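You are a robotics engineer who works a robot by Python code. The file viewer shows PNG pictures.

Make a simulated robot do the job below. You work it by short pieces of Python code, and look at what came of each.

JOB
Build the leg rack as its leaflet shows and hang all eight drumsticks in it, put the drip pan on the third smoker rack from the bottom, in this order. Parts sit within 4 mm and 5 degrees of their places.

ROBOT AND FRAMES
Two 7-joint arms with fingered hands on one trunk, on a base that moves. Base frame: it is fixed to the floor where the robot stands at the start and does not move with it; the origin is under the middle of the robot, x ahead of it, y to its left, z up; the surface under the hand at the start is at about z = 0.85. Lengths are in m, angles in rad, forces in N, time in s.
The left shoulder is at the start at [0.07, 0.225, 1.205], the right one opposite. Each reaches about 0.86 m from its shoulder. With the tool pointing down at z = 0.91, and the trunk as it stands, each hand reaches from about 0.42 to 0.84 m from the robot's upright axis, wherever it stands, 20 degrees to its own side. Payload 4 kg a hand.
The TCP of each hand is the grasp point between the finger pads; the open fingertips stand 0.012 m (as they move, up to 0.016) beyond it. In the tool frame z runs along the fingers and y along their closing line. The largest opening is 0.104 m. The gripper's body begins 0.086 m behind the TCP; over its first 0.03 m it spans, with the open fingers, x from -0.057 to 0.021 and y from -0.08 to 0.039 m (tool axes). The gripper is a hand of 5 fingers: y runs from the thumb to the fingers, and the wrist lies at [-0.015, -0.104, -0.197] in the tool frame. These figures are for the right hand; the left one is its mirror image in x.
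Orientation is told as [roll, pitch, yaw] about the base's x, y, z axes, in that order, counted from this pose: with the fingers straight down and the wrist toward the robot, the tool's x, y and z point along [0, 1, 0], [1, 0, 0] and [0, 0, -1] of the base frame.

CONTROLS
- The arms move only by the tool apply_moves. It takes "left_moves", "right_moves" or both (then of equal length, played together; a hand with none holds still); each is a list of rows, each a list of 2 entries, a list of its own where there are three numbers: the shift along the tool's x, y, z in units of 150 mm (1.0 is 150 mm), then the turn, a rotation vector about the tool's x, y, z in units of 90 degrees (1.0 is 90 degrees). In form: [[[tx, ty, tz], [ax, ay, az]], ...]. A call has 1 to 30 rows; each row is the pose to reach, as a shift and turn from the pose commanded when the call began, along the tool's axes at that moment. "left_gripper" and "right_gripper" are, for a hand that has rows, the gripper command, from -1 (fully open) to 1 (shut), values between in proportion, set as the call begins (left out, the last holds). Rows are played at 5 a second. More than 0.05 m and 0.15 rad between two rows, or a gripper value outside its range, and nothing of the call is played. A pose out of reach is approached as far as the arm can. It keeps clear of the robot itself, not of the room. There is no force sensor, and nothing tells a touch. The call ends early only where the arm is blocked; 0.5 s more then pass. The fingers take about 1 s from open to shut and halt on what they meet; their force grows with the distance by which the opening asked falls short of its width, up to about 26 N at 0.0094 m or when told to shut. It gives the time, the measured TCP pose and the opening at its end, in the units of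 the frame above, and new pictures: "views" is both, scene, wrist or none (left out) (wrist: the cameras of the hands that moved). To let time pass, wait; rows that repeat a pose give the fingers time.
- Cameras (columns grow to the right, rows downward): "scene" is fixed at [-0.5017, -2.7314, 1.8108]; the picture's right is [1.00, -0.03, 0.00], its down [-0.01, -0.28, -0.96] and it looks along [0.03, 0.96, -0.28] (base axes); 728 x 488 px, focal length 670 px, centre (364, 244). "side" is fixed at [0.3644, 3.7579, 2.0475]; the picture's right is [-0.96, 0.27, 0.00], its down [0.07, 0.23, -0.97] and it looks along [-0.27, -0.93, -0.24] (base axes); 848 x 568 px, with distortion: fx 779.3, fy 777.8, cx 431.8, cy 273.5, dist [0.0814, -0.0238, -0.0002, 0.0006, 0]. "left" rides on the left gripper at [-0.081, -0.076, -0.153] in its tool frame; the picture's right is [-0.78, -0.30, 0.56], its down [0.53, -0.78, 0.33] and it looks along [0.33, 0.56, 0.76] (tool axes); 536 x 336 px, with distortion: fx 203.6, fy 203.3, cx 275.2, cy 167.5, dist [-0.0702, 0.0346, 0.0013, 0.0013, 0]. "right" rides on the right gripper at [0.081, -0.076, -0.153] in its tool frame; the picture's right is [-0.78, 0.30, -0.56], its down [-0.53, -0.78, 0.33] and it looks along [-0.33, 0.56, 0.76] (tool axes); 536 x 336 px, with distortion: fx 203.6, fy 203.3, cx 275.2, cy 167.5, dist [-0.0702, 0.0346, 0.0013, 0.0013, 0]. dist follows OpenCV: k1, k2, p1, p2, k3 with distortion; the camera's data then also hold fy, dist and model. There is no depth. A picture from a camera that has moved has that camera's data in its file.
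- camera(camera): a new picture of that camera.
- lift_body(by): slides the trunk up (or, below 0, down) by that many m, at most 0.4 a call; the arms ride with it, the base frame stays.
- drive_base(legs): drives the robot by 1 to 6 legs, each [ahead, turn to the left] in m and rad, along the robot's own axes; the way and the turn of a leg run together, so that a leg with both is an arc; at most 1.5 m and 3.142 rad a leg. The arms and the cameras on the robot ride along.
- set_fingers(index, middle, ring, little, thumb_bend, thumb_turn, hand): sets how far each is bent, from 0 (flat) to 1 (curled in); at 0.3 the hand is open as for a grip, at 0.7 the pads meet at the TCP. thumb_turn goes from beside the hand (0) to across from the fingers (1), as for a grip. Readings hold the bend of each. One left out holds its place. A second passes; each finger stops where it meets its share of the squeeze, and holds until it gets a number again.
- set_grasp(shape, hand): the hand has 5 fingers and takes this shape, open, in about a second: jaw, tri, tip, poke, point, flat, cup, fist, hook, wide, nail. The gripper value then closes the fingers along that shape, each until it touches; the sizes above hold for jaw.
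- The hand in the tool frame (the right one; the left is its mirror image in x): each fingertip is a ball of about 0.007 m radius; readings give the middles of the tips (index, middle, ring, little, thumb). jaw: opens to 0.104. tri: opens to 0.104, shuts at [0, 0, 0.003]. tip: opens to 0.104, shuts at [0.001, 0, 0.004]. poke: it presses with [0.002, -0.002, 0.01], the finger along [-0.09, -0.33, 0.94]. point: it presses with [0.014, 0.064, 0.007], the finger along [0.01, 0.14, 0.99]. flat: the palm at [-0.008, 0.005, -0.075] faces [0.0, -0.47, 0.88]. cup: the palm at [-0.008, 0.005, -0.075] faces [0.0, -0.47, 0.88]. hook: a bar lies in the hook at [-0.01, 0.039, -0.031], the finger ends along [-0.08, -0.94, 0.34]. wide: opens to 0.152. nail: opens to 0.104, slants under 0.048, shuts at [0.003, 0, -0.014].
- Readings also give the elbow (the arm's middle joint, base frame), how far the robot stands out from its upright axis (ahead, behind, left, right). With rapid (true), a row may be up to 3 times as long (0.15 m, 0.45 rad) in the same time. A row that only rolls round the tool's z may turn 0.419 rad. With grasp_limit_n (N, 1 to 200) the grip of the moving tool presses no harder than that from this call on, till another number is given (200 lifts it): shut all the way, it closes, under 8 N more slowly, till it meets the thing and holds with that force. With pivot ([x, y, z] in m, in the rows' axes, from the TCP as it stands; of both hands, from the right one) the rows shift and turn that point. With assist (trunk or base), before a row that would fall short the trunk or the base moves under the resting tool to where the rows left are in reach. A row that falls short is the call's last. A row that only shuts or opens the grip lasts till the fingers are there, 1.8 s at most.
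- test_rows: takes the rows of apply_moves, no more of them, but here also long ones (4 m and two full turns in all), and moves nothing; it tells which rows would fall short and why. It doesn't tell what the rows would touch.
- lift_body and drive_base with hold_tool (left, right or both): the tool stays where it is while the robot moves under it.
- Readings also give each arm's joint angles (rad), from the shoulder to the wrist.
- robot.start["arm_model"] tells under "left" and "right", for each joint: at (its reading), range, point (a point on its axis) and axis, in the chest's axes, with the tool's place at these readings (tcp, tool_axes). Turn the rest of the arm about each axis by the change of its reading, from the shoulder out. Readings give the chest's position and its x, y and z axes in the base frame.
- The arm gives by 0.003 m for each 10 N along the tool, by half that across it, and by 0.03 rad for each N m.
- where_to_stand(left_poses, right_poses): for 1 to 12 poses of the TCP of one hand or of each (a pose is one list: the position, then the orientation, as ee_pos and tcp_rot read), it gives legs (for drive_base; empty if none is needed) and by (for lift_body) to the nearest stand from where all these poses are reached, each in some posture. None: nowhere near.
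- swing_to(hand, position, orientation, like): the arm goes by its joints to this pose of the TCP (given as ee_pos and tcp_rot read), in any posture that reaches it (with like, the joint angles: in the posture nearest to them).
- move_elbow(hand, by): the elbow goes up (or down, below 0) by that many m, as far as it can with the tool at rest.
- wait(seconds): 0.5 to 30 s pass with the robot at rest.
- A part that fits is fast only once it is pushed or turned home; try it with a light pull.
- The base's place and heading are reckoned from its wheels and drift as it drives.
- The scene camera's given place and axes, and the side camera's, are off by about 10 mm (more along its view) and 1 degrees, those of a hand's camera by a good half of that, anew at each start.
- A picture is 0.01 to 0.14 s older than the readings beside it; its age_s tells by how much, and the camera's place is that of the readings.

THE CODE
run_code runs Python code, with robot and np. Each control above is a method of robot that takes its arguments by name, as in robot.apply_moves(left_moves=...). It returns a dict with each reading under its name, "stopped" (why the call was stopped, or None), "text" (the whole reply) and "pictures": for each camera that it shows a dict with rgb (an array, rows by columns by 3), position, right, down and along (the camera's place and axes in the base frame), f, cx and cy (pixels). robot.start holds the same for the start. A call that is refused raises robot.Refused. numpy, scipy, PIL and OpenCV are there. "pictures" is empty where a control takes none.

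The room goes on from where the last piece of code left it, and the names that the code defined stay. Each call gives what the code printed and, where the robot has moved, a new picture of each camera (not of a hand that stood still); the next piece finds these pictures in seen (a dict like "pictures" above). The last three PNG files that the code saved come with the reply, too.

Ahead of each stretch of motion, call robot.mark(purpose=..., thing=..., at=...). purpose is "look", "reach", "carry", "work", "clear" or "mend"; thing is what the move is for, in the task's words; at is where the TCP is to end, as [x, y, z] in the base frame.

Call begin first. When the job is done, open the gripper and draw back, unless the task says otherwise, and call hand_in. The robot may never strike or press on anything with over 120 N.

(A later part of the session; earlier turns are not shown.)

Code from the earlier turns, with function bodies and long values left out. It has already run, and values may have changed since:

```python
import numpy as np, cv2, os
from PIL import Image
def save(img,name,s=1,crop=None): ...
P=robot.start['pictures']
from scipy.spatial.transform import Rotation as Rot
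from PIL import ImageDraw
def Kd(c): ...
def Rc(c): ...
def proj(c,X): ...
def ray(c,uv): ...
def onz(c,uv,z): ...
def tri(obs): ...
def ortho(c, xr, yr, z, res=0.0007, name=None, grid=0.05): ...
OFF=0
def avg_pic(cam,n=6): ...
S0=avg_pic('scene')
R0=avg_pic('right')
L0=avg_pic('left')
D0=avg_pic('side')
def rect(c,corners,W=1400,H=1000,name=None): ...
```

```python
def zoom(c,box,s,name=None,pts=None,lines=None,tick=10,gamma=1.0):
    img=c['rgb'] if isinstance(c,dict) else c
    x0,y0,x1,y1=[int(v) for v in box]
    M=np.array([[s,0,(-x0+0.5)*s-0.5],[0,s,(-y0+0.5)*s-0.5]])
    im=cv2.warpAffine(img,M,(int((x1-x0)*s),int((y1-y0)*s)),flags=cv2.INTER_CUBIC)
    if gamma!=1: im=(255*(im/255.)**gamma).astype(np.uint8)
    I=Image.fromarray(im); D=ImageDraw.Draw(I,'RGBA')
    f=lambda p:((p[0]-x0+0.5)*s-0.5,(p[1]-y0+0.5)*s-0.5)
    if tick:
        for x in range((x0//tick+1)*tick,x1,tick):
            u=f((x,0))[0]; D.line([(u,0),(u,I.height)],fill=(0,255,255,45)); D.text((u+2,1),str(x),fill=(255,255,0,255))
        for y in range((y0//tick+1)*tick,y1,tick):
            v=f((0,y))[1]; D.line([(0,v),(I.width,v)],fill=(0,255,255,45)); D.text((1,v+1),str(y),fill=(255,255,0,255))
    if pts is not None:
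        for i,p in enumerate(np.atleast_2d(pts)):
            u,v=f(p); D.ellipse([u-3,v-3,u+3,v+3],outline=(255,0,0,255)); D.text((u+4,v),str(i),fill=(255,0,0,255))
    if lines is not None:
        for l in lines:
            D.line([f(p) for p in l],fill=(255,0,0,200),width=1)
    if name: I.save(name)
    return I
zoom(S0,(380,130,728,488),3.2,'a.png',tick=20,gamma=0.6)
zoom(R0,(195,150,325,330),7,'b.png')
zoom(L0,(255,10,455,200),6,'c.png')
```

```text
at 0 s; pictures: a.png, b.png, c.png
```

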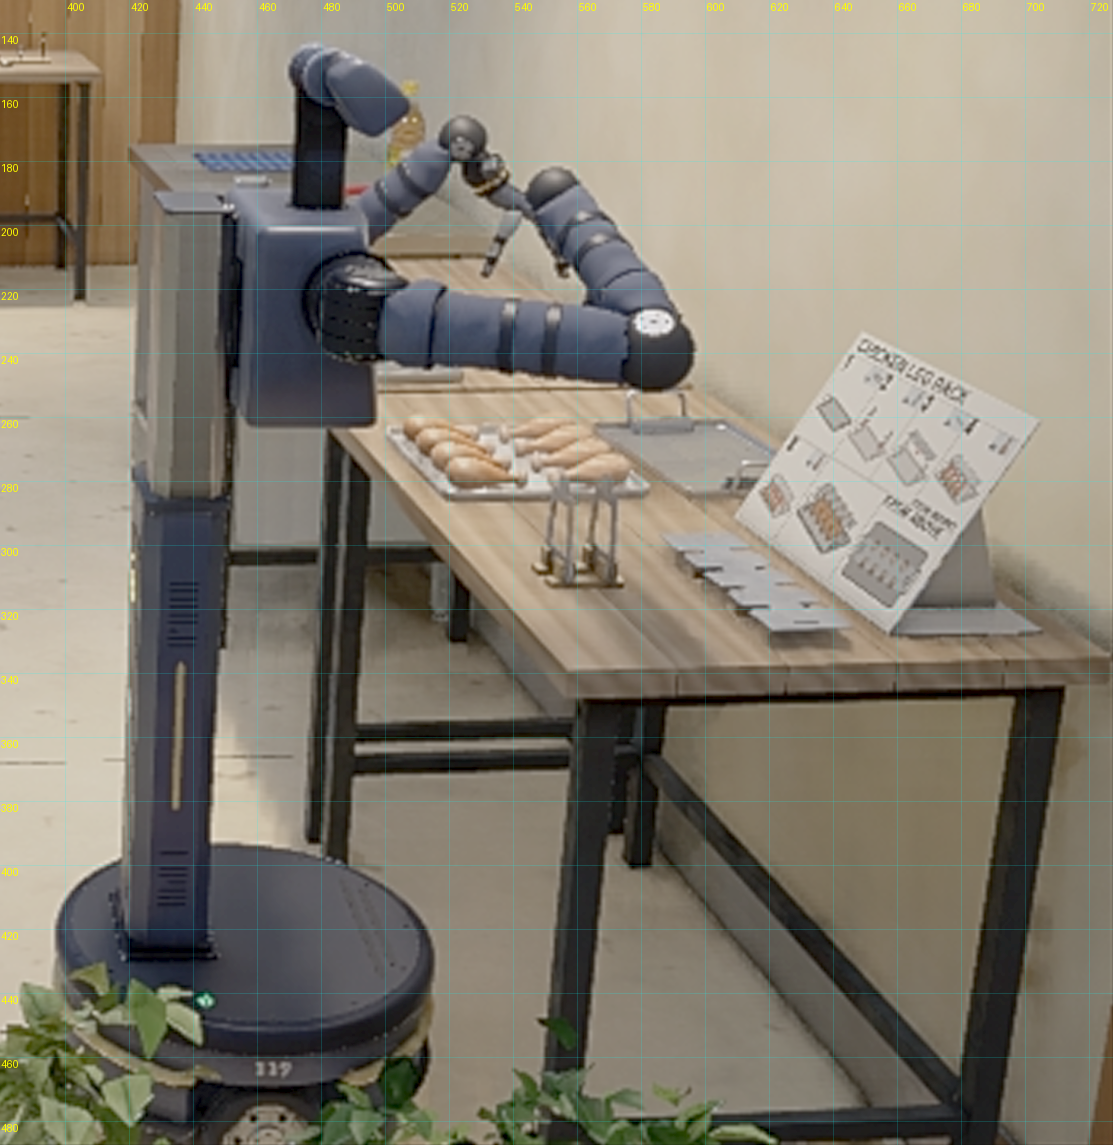

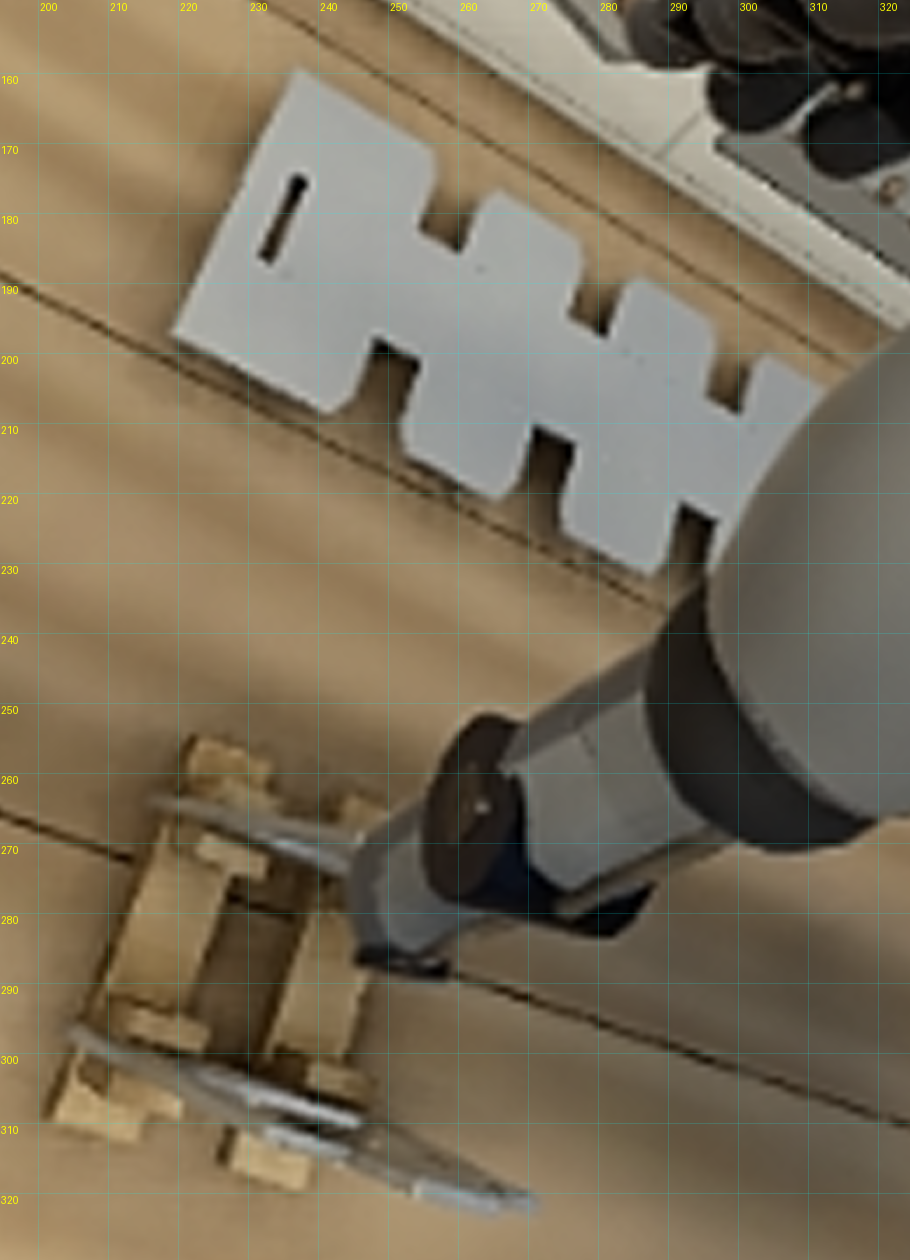

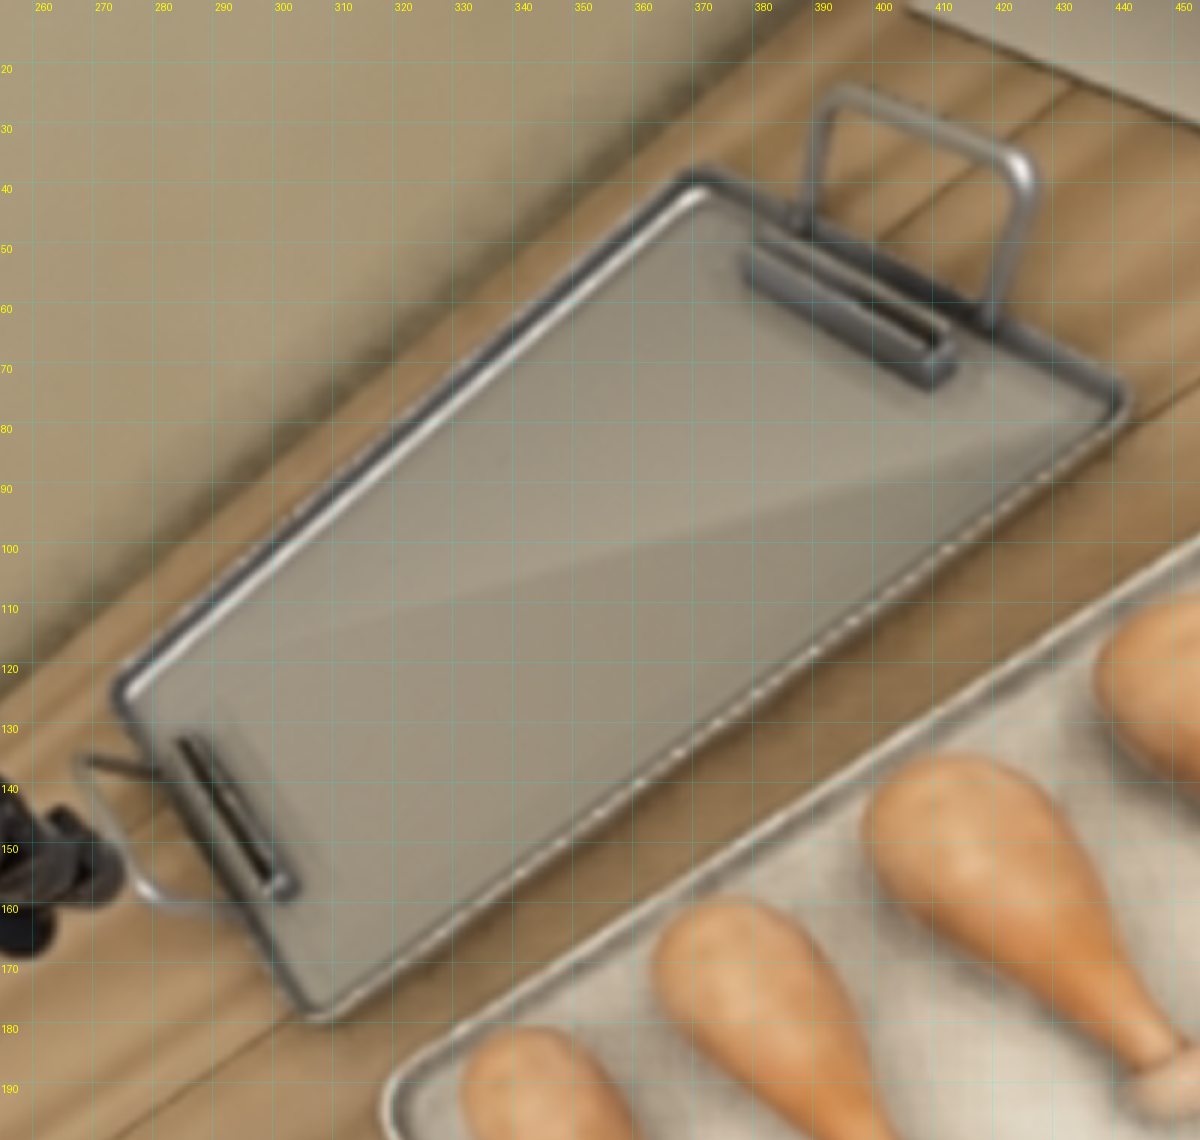

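```python
zoom(S0,(495,240,655,340),9,'a.png')
zoom(D0,(100,285,255,385),9,'b.png')
zoom(R0,(0,0,230,230),5.5,'c.png')
```

```text
at 0 s; pictures: a.png, b.png, c.png
```

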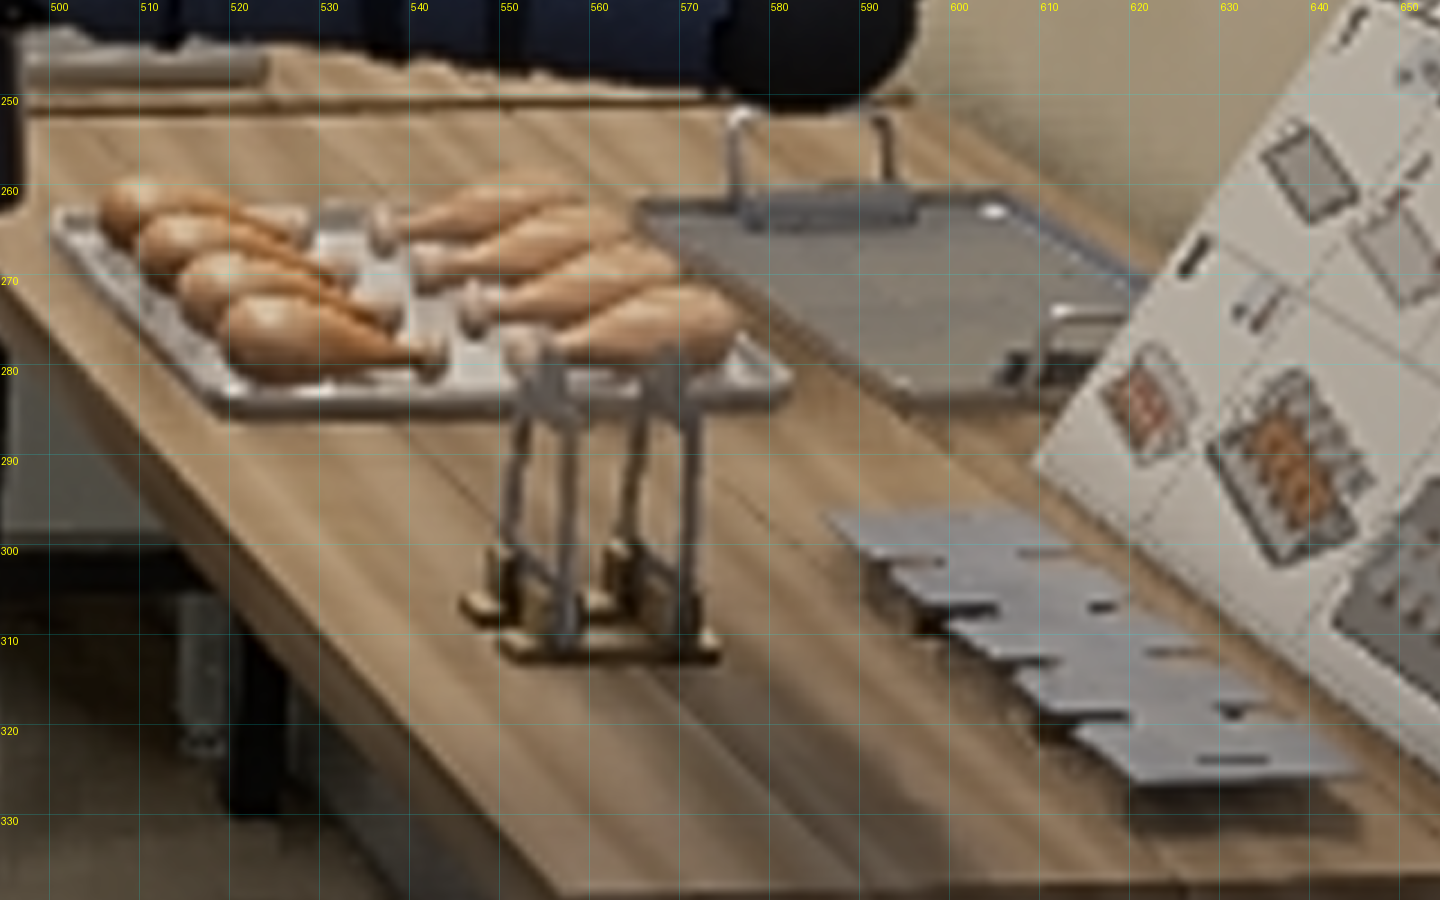

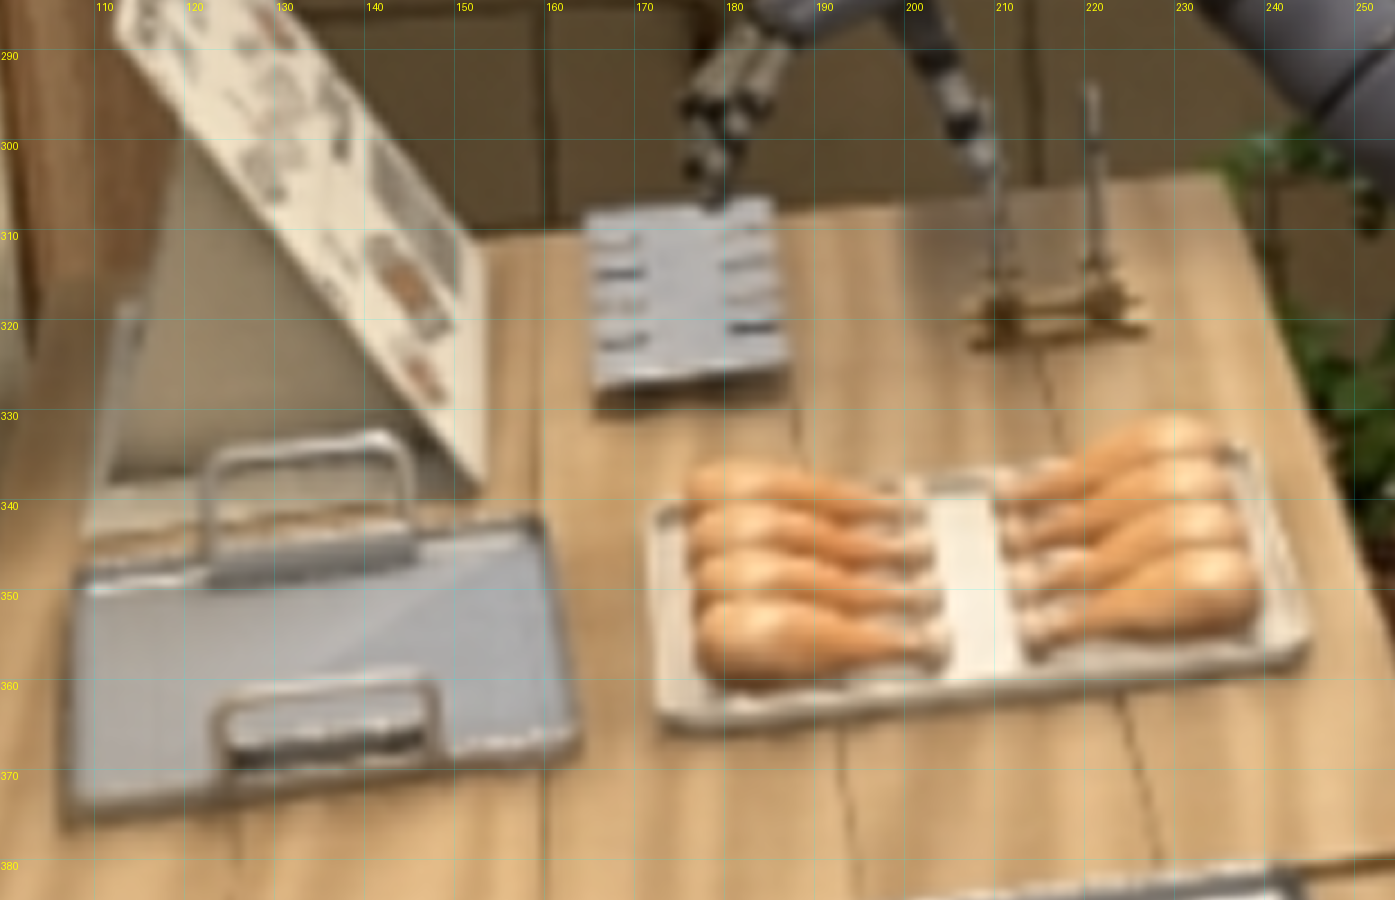

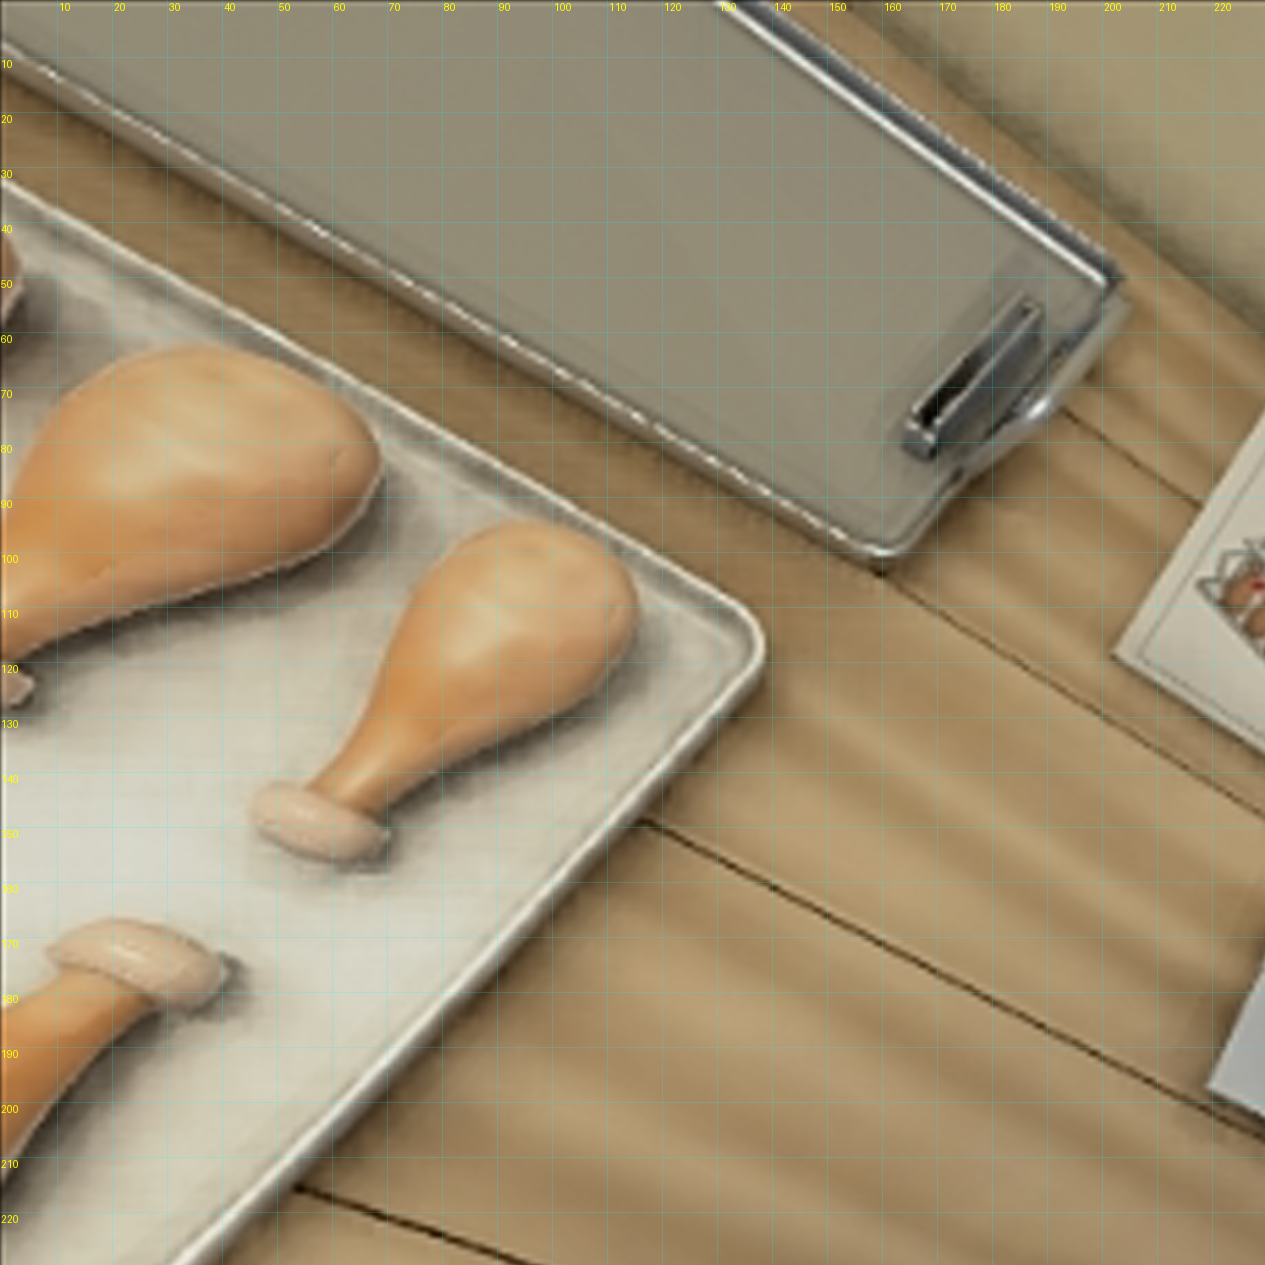

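```python
def pose_R(rpy):
    R0_=np.array([[0,1,0],[1,0,0],[0,0,-1.]]).T
    return Rot.from_euler('xyz',rpy).as_matrix()@R0_
def rpy_of(R):
    R0_=np.array([[0,1,0],[1,0,0],[0,0,-1.]]).T
    return Rot.from_matrix(R@R0_.T).as_euler('xyz')
st=robot.start
for h,c in (('left',L0),('right',R0)):
    R=pose_R(st[h+'_tcp_rot']); p=np.array(st[h+'_ee_pos'])
    print(h,'cam in tool',R.T@(c['position']-p), (R.T@Rc(c).T).T.round(4))
    tips=p+np.array(st[h+'_fingertips'])@R.T
    uv=proj(c,tips); print(uv)
    zoom(c,(215,115,345,305) if h=='left' else (225,115,355,305),6,h+'.png',pts=uv)
zoom(L0,(310,85,536,336),5,'c.png')
```

```text
left cam in tool [-0.08167252 -0.08008156 -0.1525184 ] [[-0.7751 -0.2949  0.5587]
 [ 0.5351 -0.7766  0.3324]
 [ 0.3359  0.5567  0.7598]]
[[263.55853532 153.55573115]
 [253.0454597  161.42028901]
 [239.65079712 167.69410759]
 [218.00023938 171.3757217 ]
 [297.10500254 268.09675225]]
right cam in tool [ 0.08275246 -0.0757     -0.15241732] [[-0.7757  0.2946 -0.5582]
 [-0.5344 -0.7771  0.3325]
 [-0.3358  0.5562  0.7602]]
[[286.42012292 157.44006679]
 [297.7160551  165.42280457]
 [311.15281607 171.96332546]
 [332.74664347 175.23883032]
 [253.31660225 275.00200239]]
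at 0 s; pictures: left.png, right.png, c.png
```

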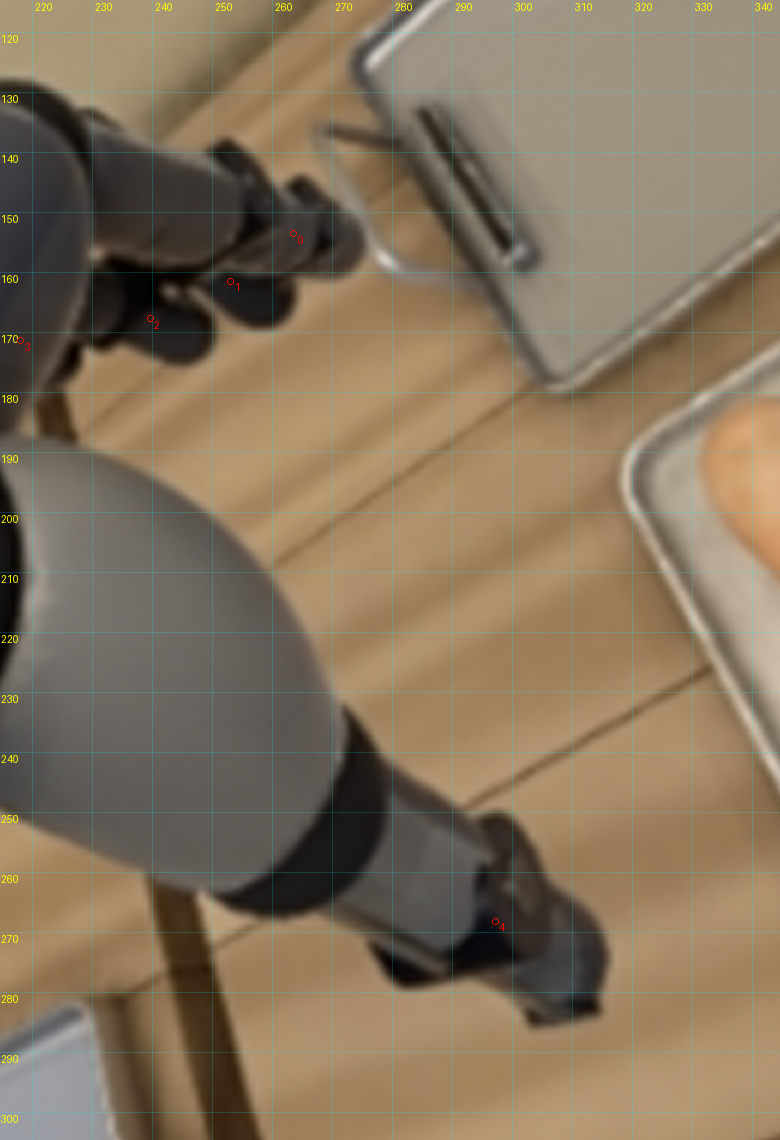

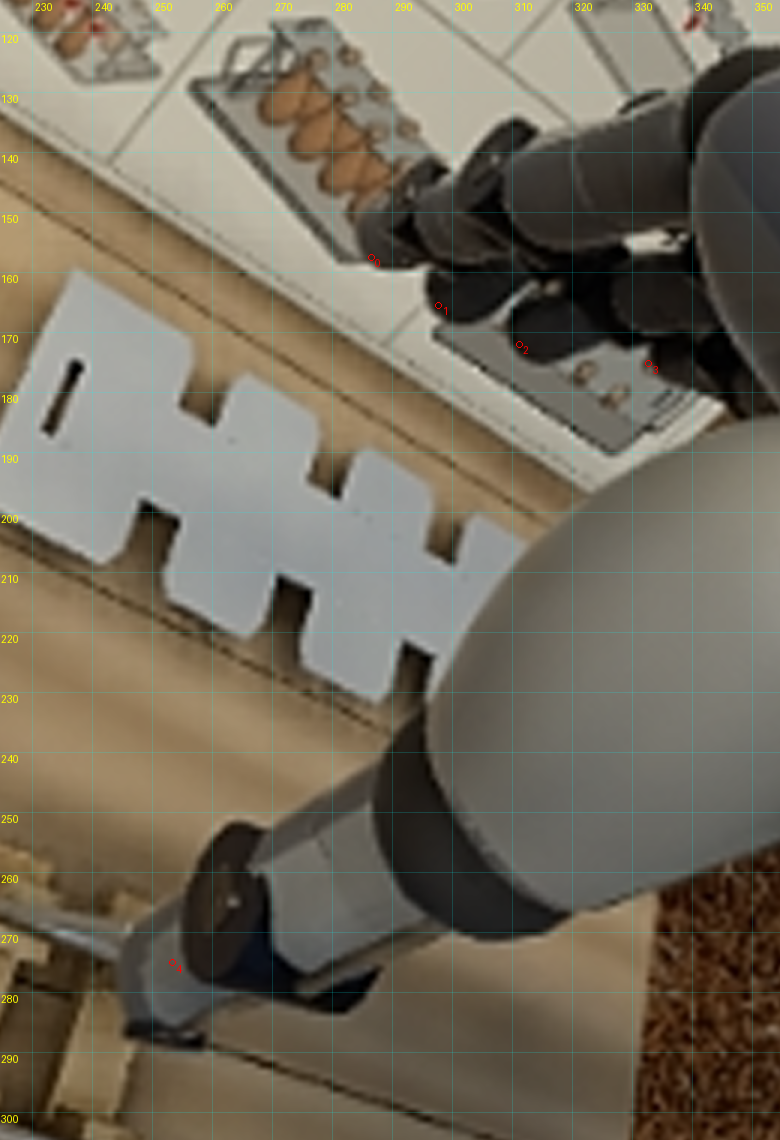

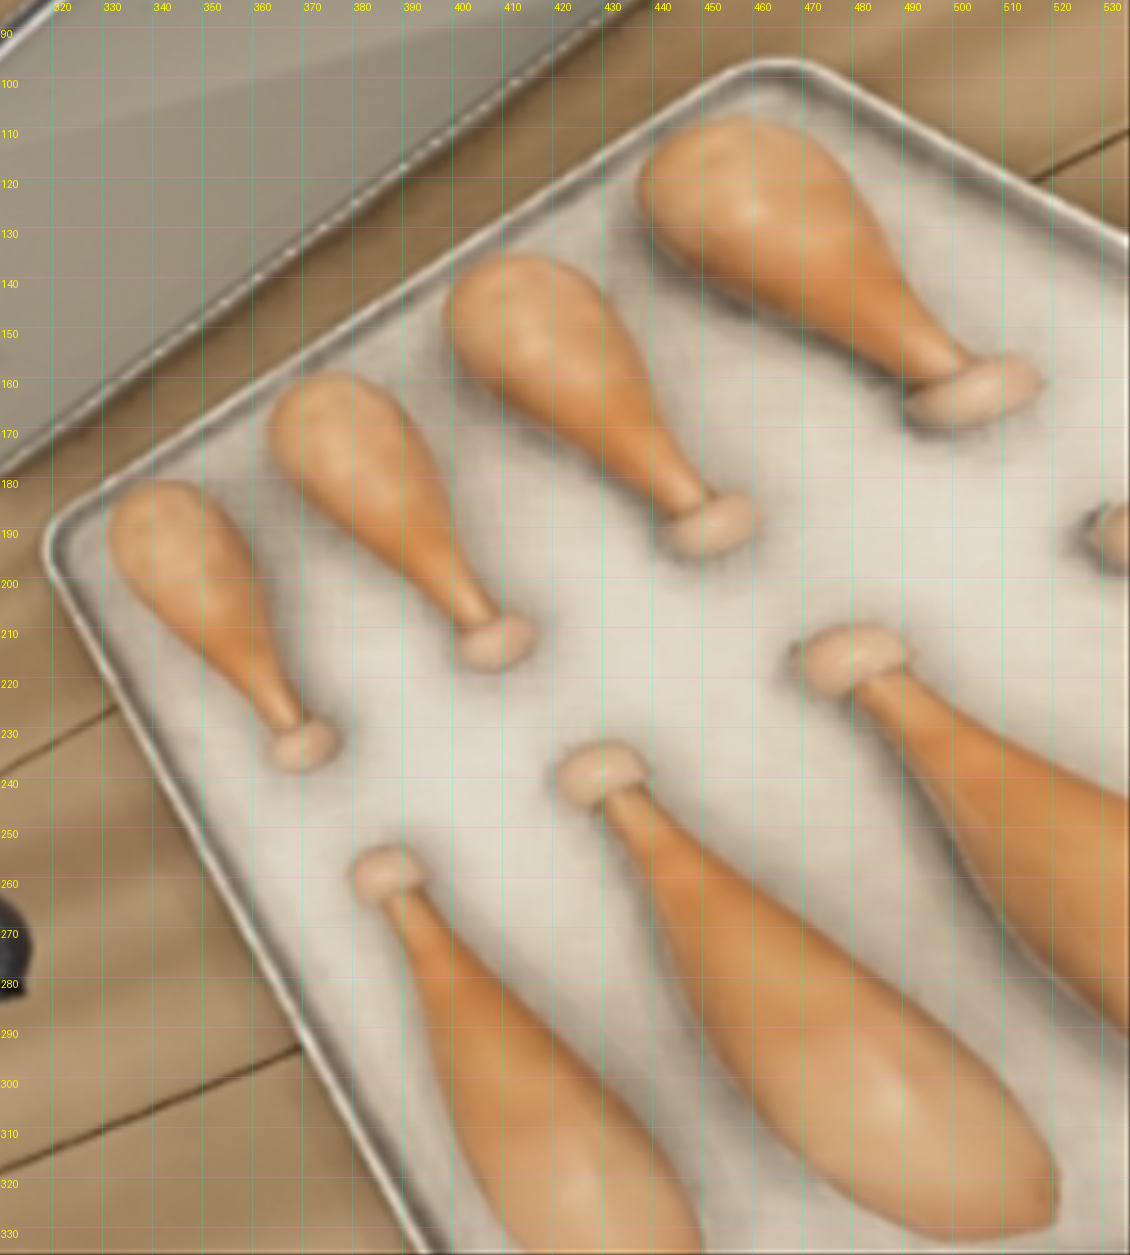

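```python
from scipy.optimize import least_squares
def Z(o,s): return lambda u,v:(o[0]+(u+0.5)/s-0.5,o[1]+(v+0.5)/s-0.5)
zs=Z((495,240),9); zd=Z((100,285),9); zr=Z((0,0),5.5); zr2=Z((195,150),7); zl=Z((255,10),6); zl2=Z((310,85),5)
obs0={
'plNL':dict(S=zs(822,513),D=zd(790,362),R=zr2(172,333)),
'plFL':dict(S=zs(1020,510),D=zd(592,388),R=zr2(298,66)),
'plNR':dict(S=zs(1142,783),D=zd(772,197)),
'plFR':dict(S=zs(1365,772),D=zd(583,213)),
'leafBL':dict(S=zs(1030,462),D=zd(483,490),R=zr(1112,655),L=(479.7,39.7)),
'panNR':dict(S=zs(895,388),D=zd(540,520),R=zr(885,555),L=zl(1130,395)),
'panFR':dict(D=zd(82,572),R=zr(1122,275),L=zl(695,170)),
'panNL':dict(S=zs(637,203),D=zd(578,735),L=zl(315,1020)),
'panFL':dict(S=zs(995,195),D=zd(62,805),L=zl(113,692)),
'kF4':dict(R=zr(320,822),L=zl2(975,393),S=zs(525,345),D=zd(912,497)),
'kF1':dict(L=zl2(305,745),S=zs(385,230),D=zd(935,640)),
'kN1':dict(L=zl2(386,875),D=zd(1030,630),S=zs(295,225)),
'kN4':dict(R=zr(138,963),S=zs(432,357),D=zd(1005,490)),
'upN':dict(S=zs(545,345),D=zd(1091,83),R=zr2(495,1198)),
'hRN':dict(S=zs(1055,312),D=zd(395,440),L=zl(1020,165),R=zr(1040,405)),
'hRF':dict(D=zd(215,455),L=zl(838,92),R=zr(1120,305)),
'hLN':dict(S=zs(737,118),D=zd(430,678),L=zl(148,893)),
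'hLF':dict(S=zs(885,120),D=zd(222,700),L=zl(78,762)),
'sockR_N':dict(L=zl(935,348),R=zr(922,422)),
'sockR_F':dict(L=zl(760,242),R=zr(1030,305)),
'trayFR':dict(L=zl2(778,62),R=zr(760,635),S=zs(790,375),D=zd(657,512)),
'trayFL':dict(L=zl2(48,545),D=zd(662,715)),
'tabNR':dict(S=zs(557,897),D=zd(1222,172)),
}
def adj(c,d):
    c2=dict(c); R=Rc(c); R2=Rot.from_rotvec(d[3:]).as_matrix()@R
    c2['position']=c['position']+R.T@d[:3]; c2['right'],c2['down'],c2['along']=R2; return c2
cams0=dict(S=S0,D=D0,L=L0,R=R0)
names=list(obs0)
tipsobs={'L':{0:(270,155),1:(257.5,163),2:(244,169),4:(307,274)},'R':{0:(290.5,153),1:(302,162),2:(315.5,169),4:(253,278)}}
def res(x):
    cs={k:adj(c,x[6*i:6*i+6]) for i,(k,c) in enumerate(cams0.items())}
    X=x[24:].reshape(-1,3); r=[]
    for n,p in zip(names,X):
        for k,uv in obs0[n].items(): r+=list((proj(cs[k],p)-uv)/0.7)
    for i,k in enumerate(cams0):
        r+=list(x[6*i:6*i+3]/(0.01 if k in 'SD' else 0.004))+list(x[6*i+3:6*i+6]/(0.015 if k in 'SD' else 0.008))
    for k,h in (('L','left'),('R','right')):
        tips=np.array(st[h+'_ee_pos'])+np.array(st[h+'_fingertips'])@pose_R(st[h+'_tcp_rot']).T
        for j,uv in tipsobs[k].items(): r+=list((proj(cs[k],tips[j])-uv)/3.0)
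    return np.array(r)
X0=np.array([tri([(cams0[k],uv) for k,uv in obs0[n].items()])[0] if set(obs0[n])!={'S','D'} else onz(S0,obs0[n]['S'],0.86) for n in names])
sol=least_squares(res,np.r_[np.zeros(24),X0.ravel()],loss='soft_l1')
np.set_printoptions(precision=4,suppress=True,linewidth=150)
print(sol.x[:24].reshape(4,6)); print(np.sqrt(np.mean(sol.fun**2)))
for n,p in zip(names,sol.x[24:].reshape(-1,3)): print(n,p)
CS={k:adj(c,sol.x[6*i:6*i+6]) for i,(k,c) in enumerate(cams0.items())}
dS,dD,dL,dR=sol.x[:24].reshape(4,6)
print(L0['position'],R0['position'])
```

```text
[[-0.0003 -0.0015  0.0016 -0.0204  0.0015  0.0056]
 [-0.0005 -0.0003 -0.0015 -0.0004 -0.0008 -0.0032]
 [-0.0051 -0.0021  0.0029  0.0011  0.0036 -0.0028]
 [-0.0022  0.0023  0.007   0.0015  0.0001  0.0037]]
0.5303941678047412
plNL [ 0.5086 -0.0752  0.8743]
plFL [ 0.6092 -0.0711  0.8732]
plNR [ 0.5265 -0.4175  0.8754]
plFR [ 0.6268 -0.4055  0.8758]
leafBL [0.6591 0.0446 0.8573]
panNR [0.6277 0.1298 0.8696]
panFR [0.8395 0.1482 0.8683]
panNL [0.5965 0.4557 0.8677]
panFL [0.8099 0.4784 0.8649]
kF4 [0.4482 0.1784 0.8731]
kF1 [0.4373 0.3913 0.8733]
kN1 [0.3916 0.3894 0.8743]
kN4 [0.4006 0.1767 0.8734]
upN [ 0.343  -0.1834  0.992 ]
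hRN [0.6954 0.1168 0.9136]
hRF [0.7736 0.1243 0.9128]
hLN [0.6576 0.4815 0.9117]
hLF [0.7415 0.4892 0.9096]
sockR_N [0.6843 0.1531 0.8769]
sockR_F [0.774  0.1599 0.8779]
trayFR [0.5686 0.1381 0.8717]
trayFL [0.5541 0.4447 0.8663]
tabNR [ 0.2684 -0.4734  0.8509]
[0.3771 0.336  1.2678] [0.3582 0.0095 1.28  ]
at 0 s; pictures: none, as the robot has not moved
```

```python
ortho(CS['L'],(0.25,0.60),(0.11,0.46),0.877,0.0003,'a.png',0.02)
ortho(CS['R'],(0.48,0.65),(-0.36,-0.05),0.874,0.00022,'b.png',0.02)
def planeview(c,o,eu,ev,ur,vr,res,name=None,grid=0.01,gamma=1.0):
    o,eu,ev=map(np.array,(o,eu,ev))
    us=np.arange(ur[0],ur[1],res); vs=np.arange(vr[1],vr[0],-res)
    V,U=np.meshgrid(vs,us,indexing='ij')
    uv=proj(c,o+U[...,None]*eu+V[...,None]*ev).astype(np.float32)
    im=cv2.remap(c['rgb'],uv[...,0],uv[...,1],cv2.INTER_CUBIC)
    if gamma!=1: im=(255*(im/255.)**gamma).astype(np.uint8)
    I=Image.fromarray(im); D=ImageDraw.Draw(I,'RGBA')
    if grid:
        for v in np.arange(np.ceil(vr[0]/grid)*grid,vr[1],grid):
            r=(vr[1]-v)/res; D.line([(0,r),(I.width,r)],fill=(0,255,255,60)); D.text((2,r),'%.0f'%(v*1000),fill=(255,0,0,255))
        for u in np.arange(np.ceil(ur[0]/grid)*grid,ur[1],grid):
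            r=(u-ur[0])/res; D.line([(r,0),(r,I.height)],fill=(0,255,255,60)); D.text((r+2,2),'%.0f'%(u*1000),fill=(255,0,0,255))
    if name: I.save(name)
    return I
_=planeview(CS['S'],(0.343,-0.1834,0.85),(0.05,-0.9987,0),(0,0,1),(-0.08,0.08),(-0.01,0.16),0.00025,'c.png')
```

```text
at 0 s; pictures: a.png, b.png, c.png
```

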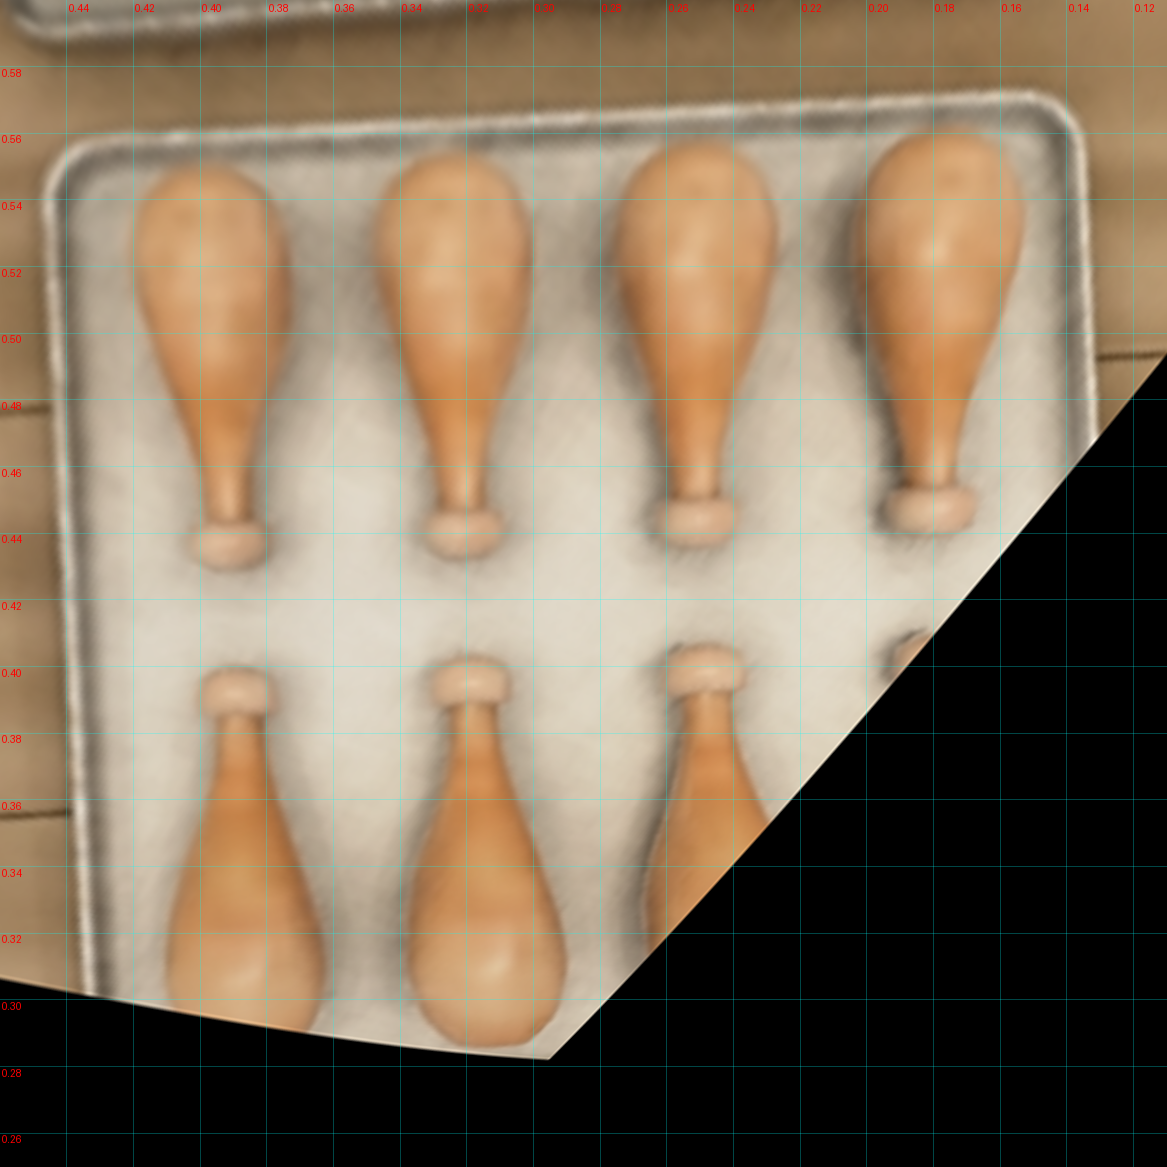

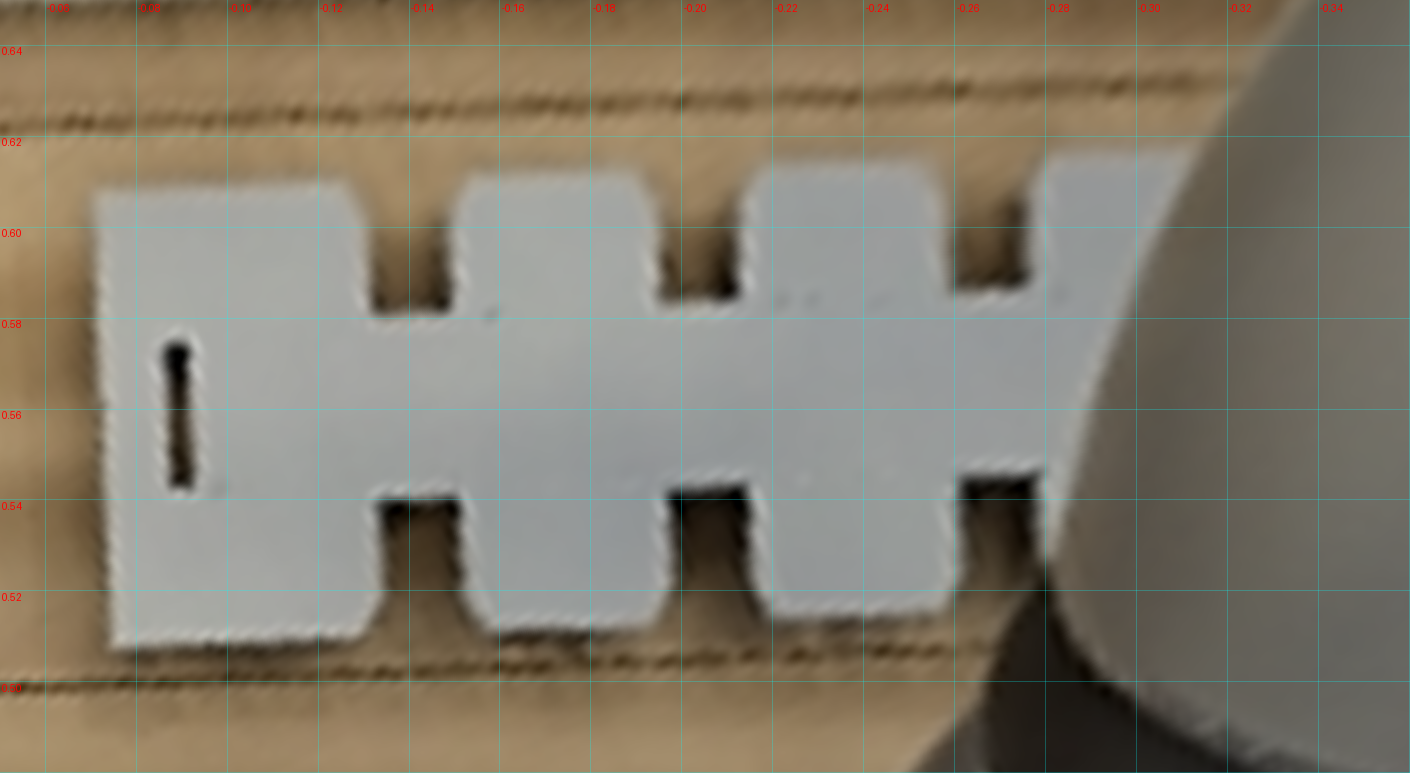

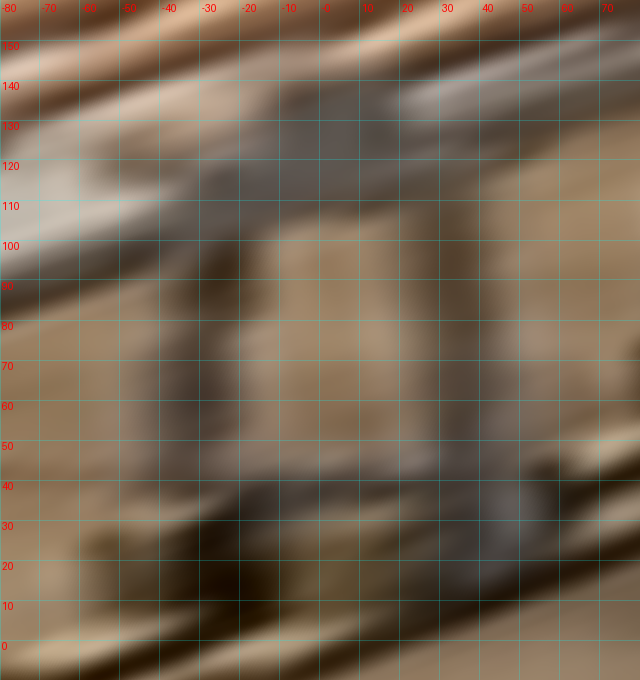

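```python
AM=robot.start['arm_model']
class Arm:
    def __init__(s,h):
        m=AM[h]; s.h=h; s.q0=np.array(m['at']); s.rng=np.array(m['range']); s.P=np.array(m['point']); s.A=np.array(m['axis']); s.A/=np.linalg.norm(s.A,axis=1)[:,None]
        s.tcp=np.array(m['tcp']); T=np.array(m['tool_axes']).T; u,_,vt=np.linalg.svd(T); s.Rt=u@vt
    def fk(s,q,full=False):
        R=np.eye(3); t=np.zeros(3); Ps=[];As=[]
        for i in range(7):
            Ps.append(R@s.P[i]+t); As.append(R@s.A[i])
            a=s.A[i]; th=q[i]-s.q0[i]; K=np.array([[0,-a[2],a[1]],[a[2],0,-a[0]],[-a[1],a[0],0]])
            Ri=np.eye(3)+np.sin(th)*K+(1-np.cos(th))*K@K
            t=t+R@(s.P[i]-Ri@s.P[i]); R=R@Ri
        p=R@s.tcp+t; Rr=R@s.Rt
        return (p,Rr,np.array(Ps),np.array(As)) if full else (p,Rr)
    def ik(s,p,R,q,it=60,marg=0.03):
        q=np.array(q,float); lo=s.rng[:,0]+marg; hi=s.rng[:,1]-marg
        for k in range(it):
            pc,Rr,Ps,As=s.fk(q,True)
            e=np.r_[p-pc,0.3*Rot.from_matrix(R@Rr.T).as_rotvec()]
            if np.linalg.norm(e)<2e-4: break
            J=np.vstack([np.cross(As,pc-Ps).T,0.3*As.T])
            w=np.ones(7)
            for _ in range(3):
                Jw=J*w; dq=w*(Jw.T@np.linalg.solve(Jw@Jw.T+1e-4*np.eye(6),e))
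                bad=((q+dq<lo)&(q<=lo+1e-6))|((q+dq>hi)&(q>=hi-1e-6))
                if not bad.any(): break
                w[bad]=0
            m=np.abs(dq).max(); 
            if m>0.4: dq*=0.4/m
            q=np.clip(q+dq,lo,hi)
        return q,np.linalg.norm(e)
ARM={h:Arm(h) for h in ('left','right')}
for h in ARM:
    p,R,Ps,As=ARM[h].fk(st[h+'_joint angles'],True); print(h,p+st['chest position'],Ps+st['chest position'], np.linalg.norm(Ps[3]-Ps[1]),np.linalg.norm(Ps[5]-Ps[3]), R.T@(Ps[5]-p),R.T@(Ps[6]-p))
    p,R,Ps,As=ARM[h].fk(np.zeros(7),True); print(Ps,As,p,R)
def Rz(a): return Rot.from_euler('z',a).as_matrix()
def Ry(a): return Rot.from_euler('y',a).as_matrix()
def Rx(a): return Rot.from_euler('x',a).as_matrix()
RD=pose_R([0,0,0]); rad=np.radians; deg=np.degrees
def to_chest(p,R,base):  # base=(x,y,heading,chest z)
    B=Rz(base[2]); return B.T@(np.array(p)-[base[0],base[1],base[3]]),B.T@R
def from_chest(p,base): return np.array(p)@Rz(base[2]).T+[base[0],base[1],base[3]]
rng_=np.random.default_rng(0)
def sols(h,p,R,base,n=25):
    a=ARM[h]; pc,Rr=to_chest(p,R,base); out=[]
    for i in range(n):
        q=a.q0 if i==0 else rng_.uniform(a.rng[:,0],a.rng[:,1])
        q,e=a.ik(pc,Rr,q)
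        if e<1e-3:
            _,_,Ps,_=a.fk(q,True); m=np.minimum(q-a.rng[:,0],a.rng[:,1]-q).min()
            out.append((m,q,from_chest(Ps[3],base),Ps[3]))
    out.sort(key=lambda t:-t[0]); return out
# wall position from the pictures
print(onz(CS['L'],[zl(0,700),zl(400,335),zl(790,20)],0.85), onz(CS['R'],[zr(870,10),zr(1260,350)],0.85))
# robot body
for uv in [(497,262),(456,262),(494,200),(456,200)]:
    v=ray(CS['S'],uv); t=(-0.15-CS['S']['position'][1])/v[1]; print(CS['S']['position']+t*v)
print(onz(CS['S'],[(380+335/3.2,130+870/3.2),(380+637/3.2,130+868/3.2),(380+313/3.2,130+842/3.2)],0))
```

```text
left [0.455  0.4157 1.1156] [[0.0695 0.1538 1.2045]
 [0.0695 0.2238 1.2045]
 [0.0879 0.3145 1.1693]
 [0.1468 0.5273 1.0988]
 [0.2192 0.508  1.1667]
 [0.3504 0.4308 1.3127]
 [0.3835 0.4308 1.2688]] 0.33058154971486153 0.31062681495942573 [ 0.015  -0.1044 -0.1972] [ 0.015  -0.0713 -0.1533]
[[ 0.0698  0.1548  0.0001]
 [ 0.0698  0.2248  0.0001]
 [ 0.0699  0.2249 -0.0989]
 [ 0.0899  0.2249 -0.3299]
 [ 0.0698  0.225  -0.429 ]
 [ 0.0697  0.225  -0.6399]
 [ 0.0698  0.225  -0.6948]] [[ 0.     -1.     -0.0001]
 [ 1.     -0.0001  0.0002]
 [-0.0002 -0.0002  1.    ]
 [ 0.     -1.     -0.0002]
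 [-0.0001 -0.0002  1.    ]
 [-0.0001 -1.     -0.0002]
 [ 0.     -0.0001  1.    ]] [ 0.0344  0.21   -0.8602] [[ 0.0001  0.7986 -0.6018]
 [ 1.     -0.      0.0002]
 [ 0.0001 -0.6018 -0.7986]]
right [ 0.4348 -0.0741  1.1274] [[ 0.0695 -0.1562  1.2045]
 [ 0.0695 -0.2262  1.2044]
 [ 0.1561 -0.2738  1.1994]
 [ 0.3671 -0.3699  1.197 ]
 [ 0.3683 -0.2788  1.2411]
 [ 0.33   -0.089   1.3244]
 [ 0.3631 -0.0891  1.2806]] 0.3305658633756489 0.3106347370451488 [-0.015  -0.1045 -0.1972] [-0.015  -0.0714 -0.1533]
[[ 0.0698 -0.1552  0.0001]
 [ 0.0697 -0.2252  0.0001]
 [ 0.0698 -0.2251 -0.0989]
 [ 0.0898 -0.2251 -0.3299]
 [ 0.0699 -0.225  -0.4291]
 [ 0.0699 -0.2251 -0.6399]
 [ 0.0699 -0.2251 -0.6948]] [[ 0.     -1.     -0.0001]
 [-1.      0.     -0.0002]
 [ 0.0002  0.0002 -1.    ]
 [-0.0002 -1.     -0.0002]
 [ 0.0002  0.0002 -1.    ]
 [-0.0002 -1.     -0.0001]
 [ 0.0002  0.     -1.    ]] [ 0.0347 -0.2101 -0.8602] [[ 0.0001  0.7987 -0.6017]
 [ 1.     -0.      0.0001]
 [ 0.0001 -0.6017 -0.7987]]
[[0.8743 0.5438 0.85  ]
 [0.8994 0.2735 0.85  ]
 [0.8987 0.0717 0.85  ]] [[0.897  0.3117 0.85  ]
 [0.8848 0.0822 0.85  ]]
[ 0.1094 -0.15    1.0496]
[-0.0567 -0.15    1.0501]
[ 0.0832 -0.15    1.304 ]
[-0.067  -0.15    1.3041]
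[[0.2745 0.6451 0.    ]
 [0.8061 0.6427 0.    ]
 [0.2559 0.7491 0.    ]]
at 0 s; pictures: none, as the robot has not moved
```

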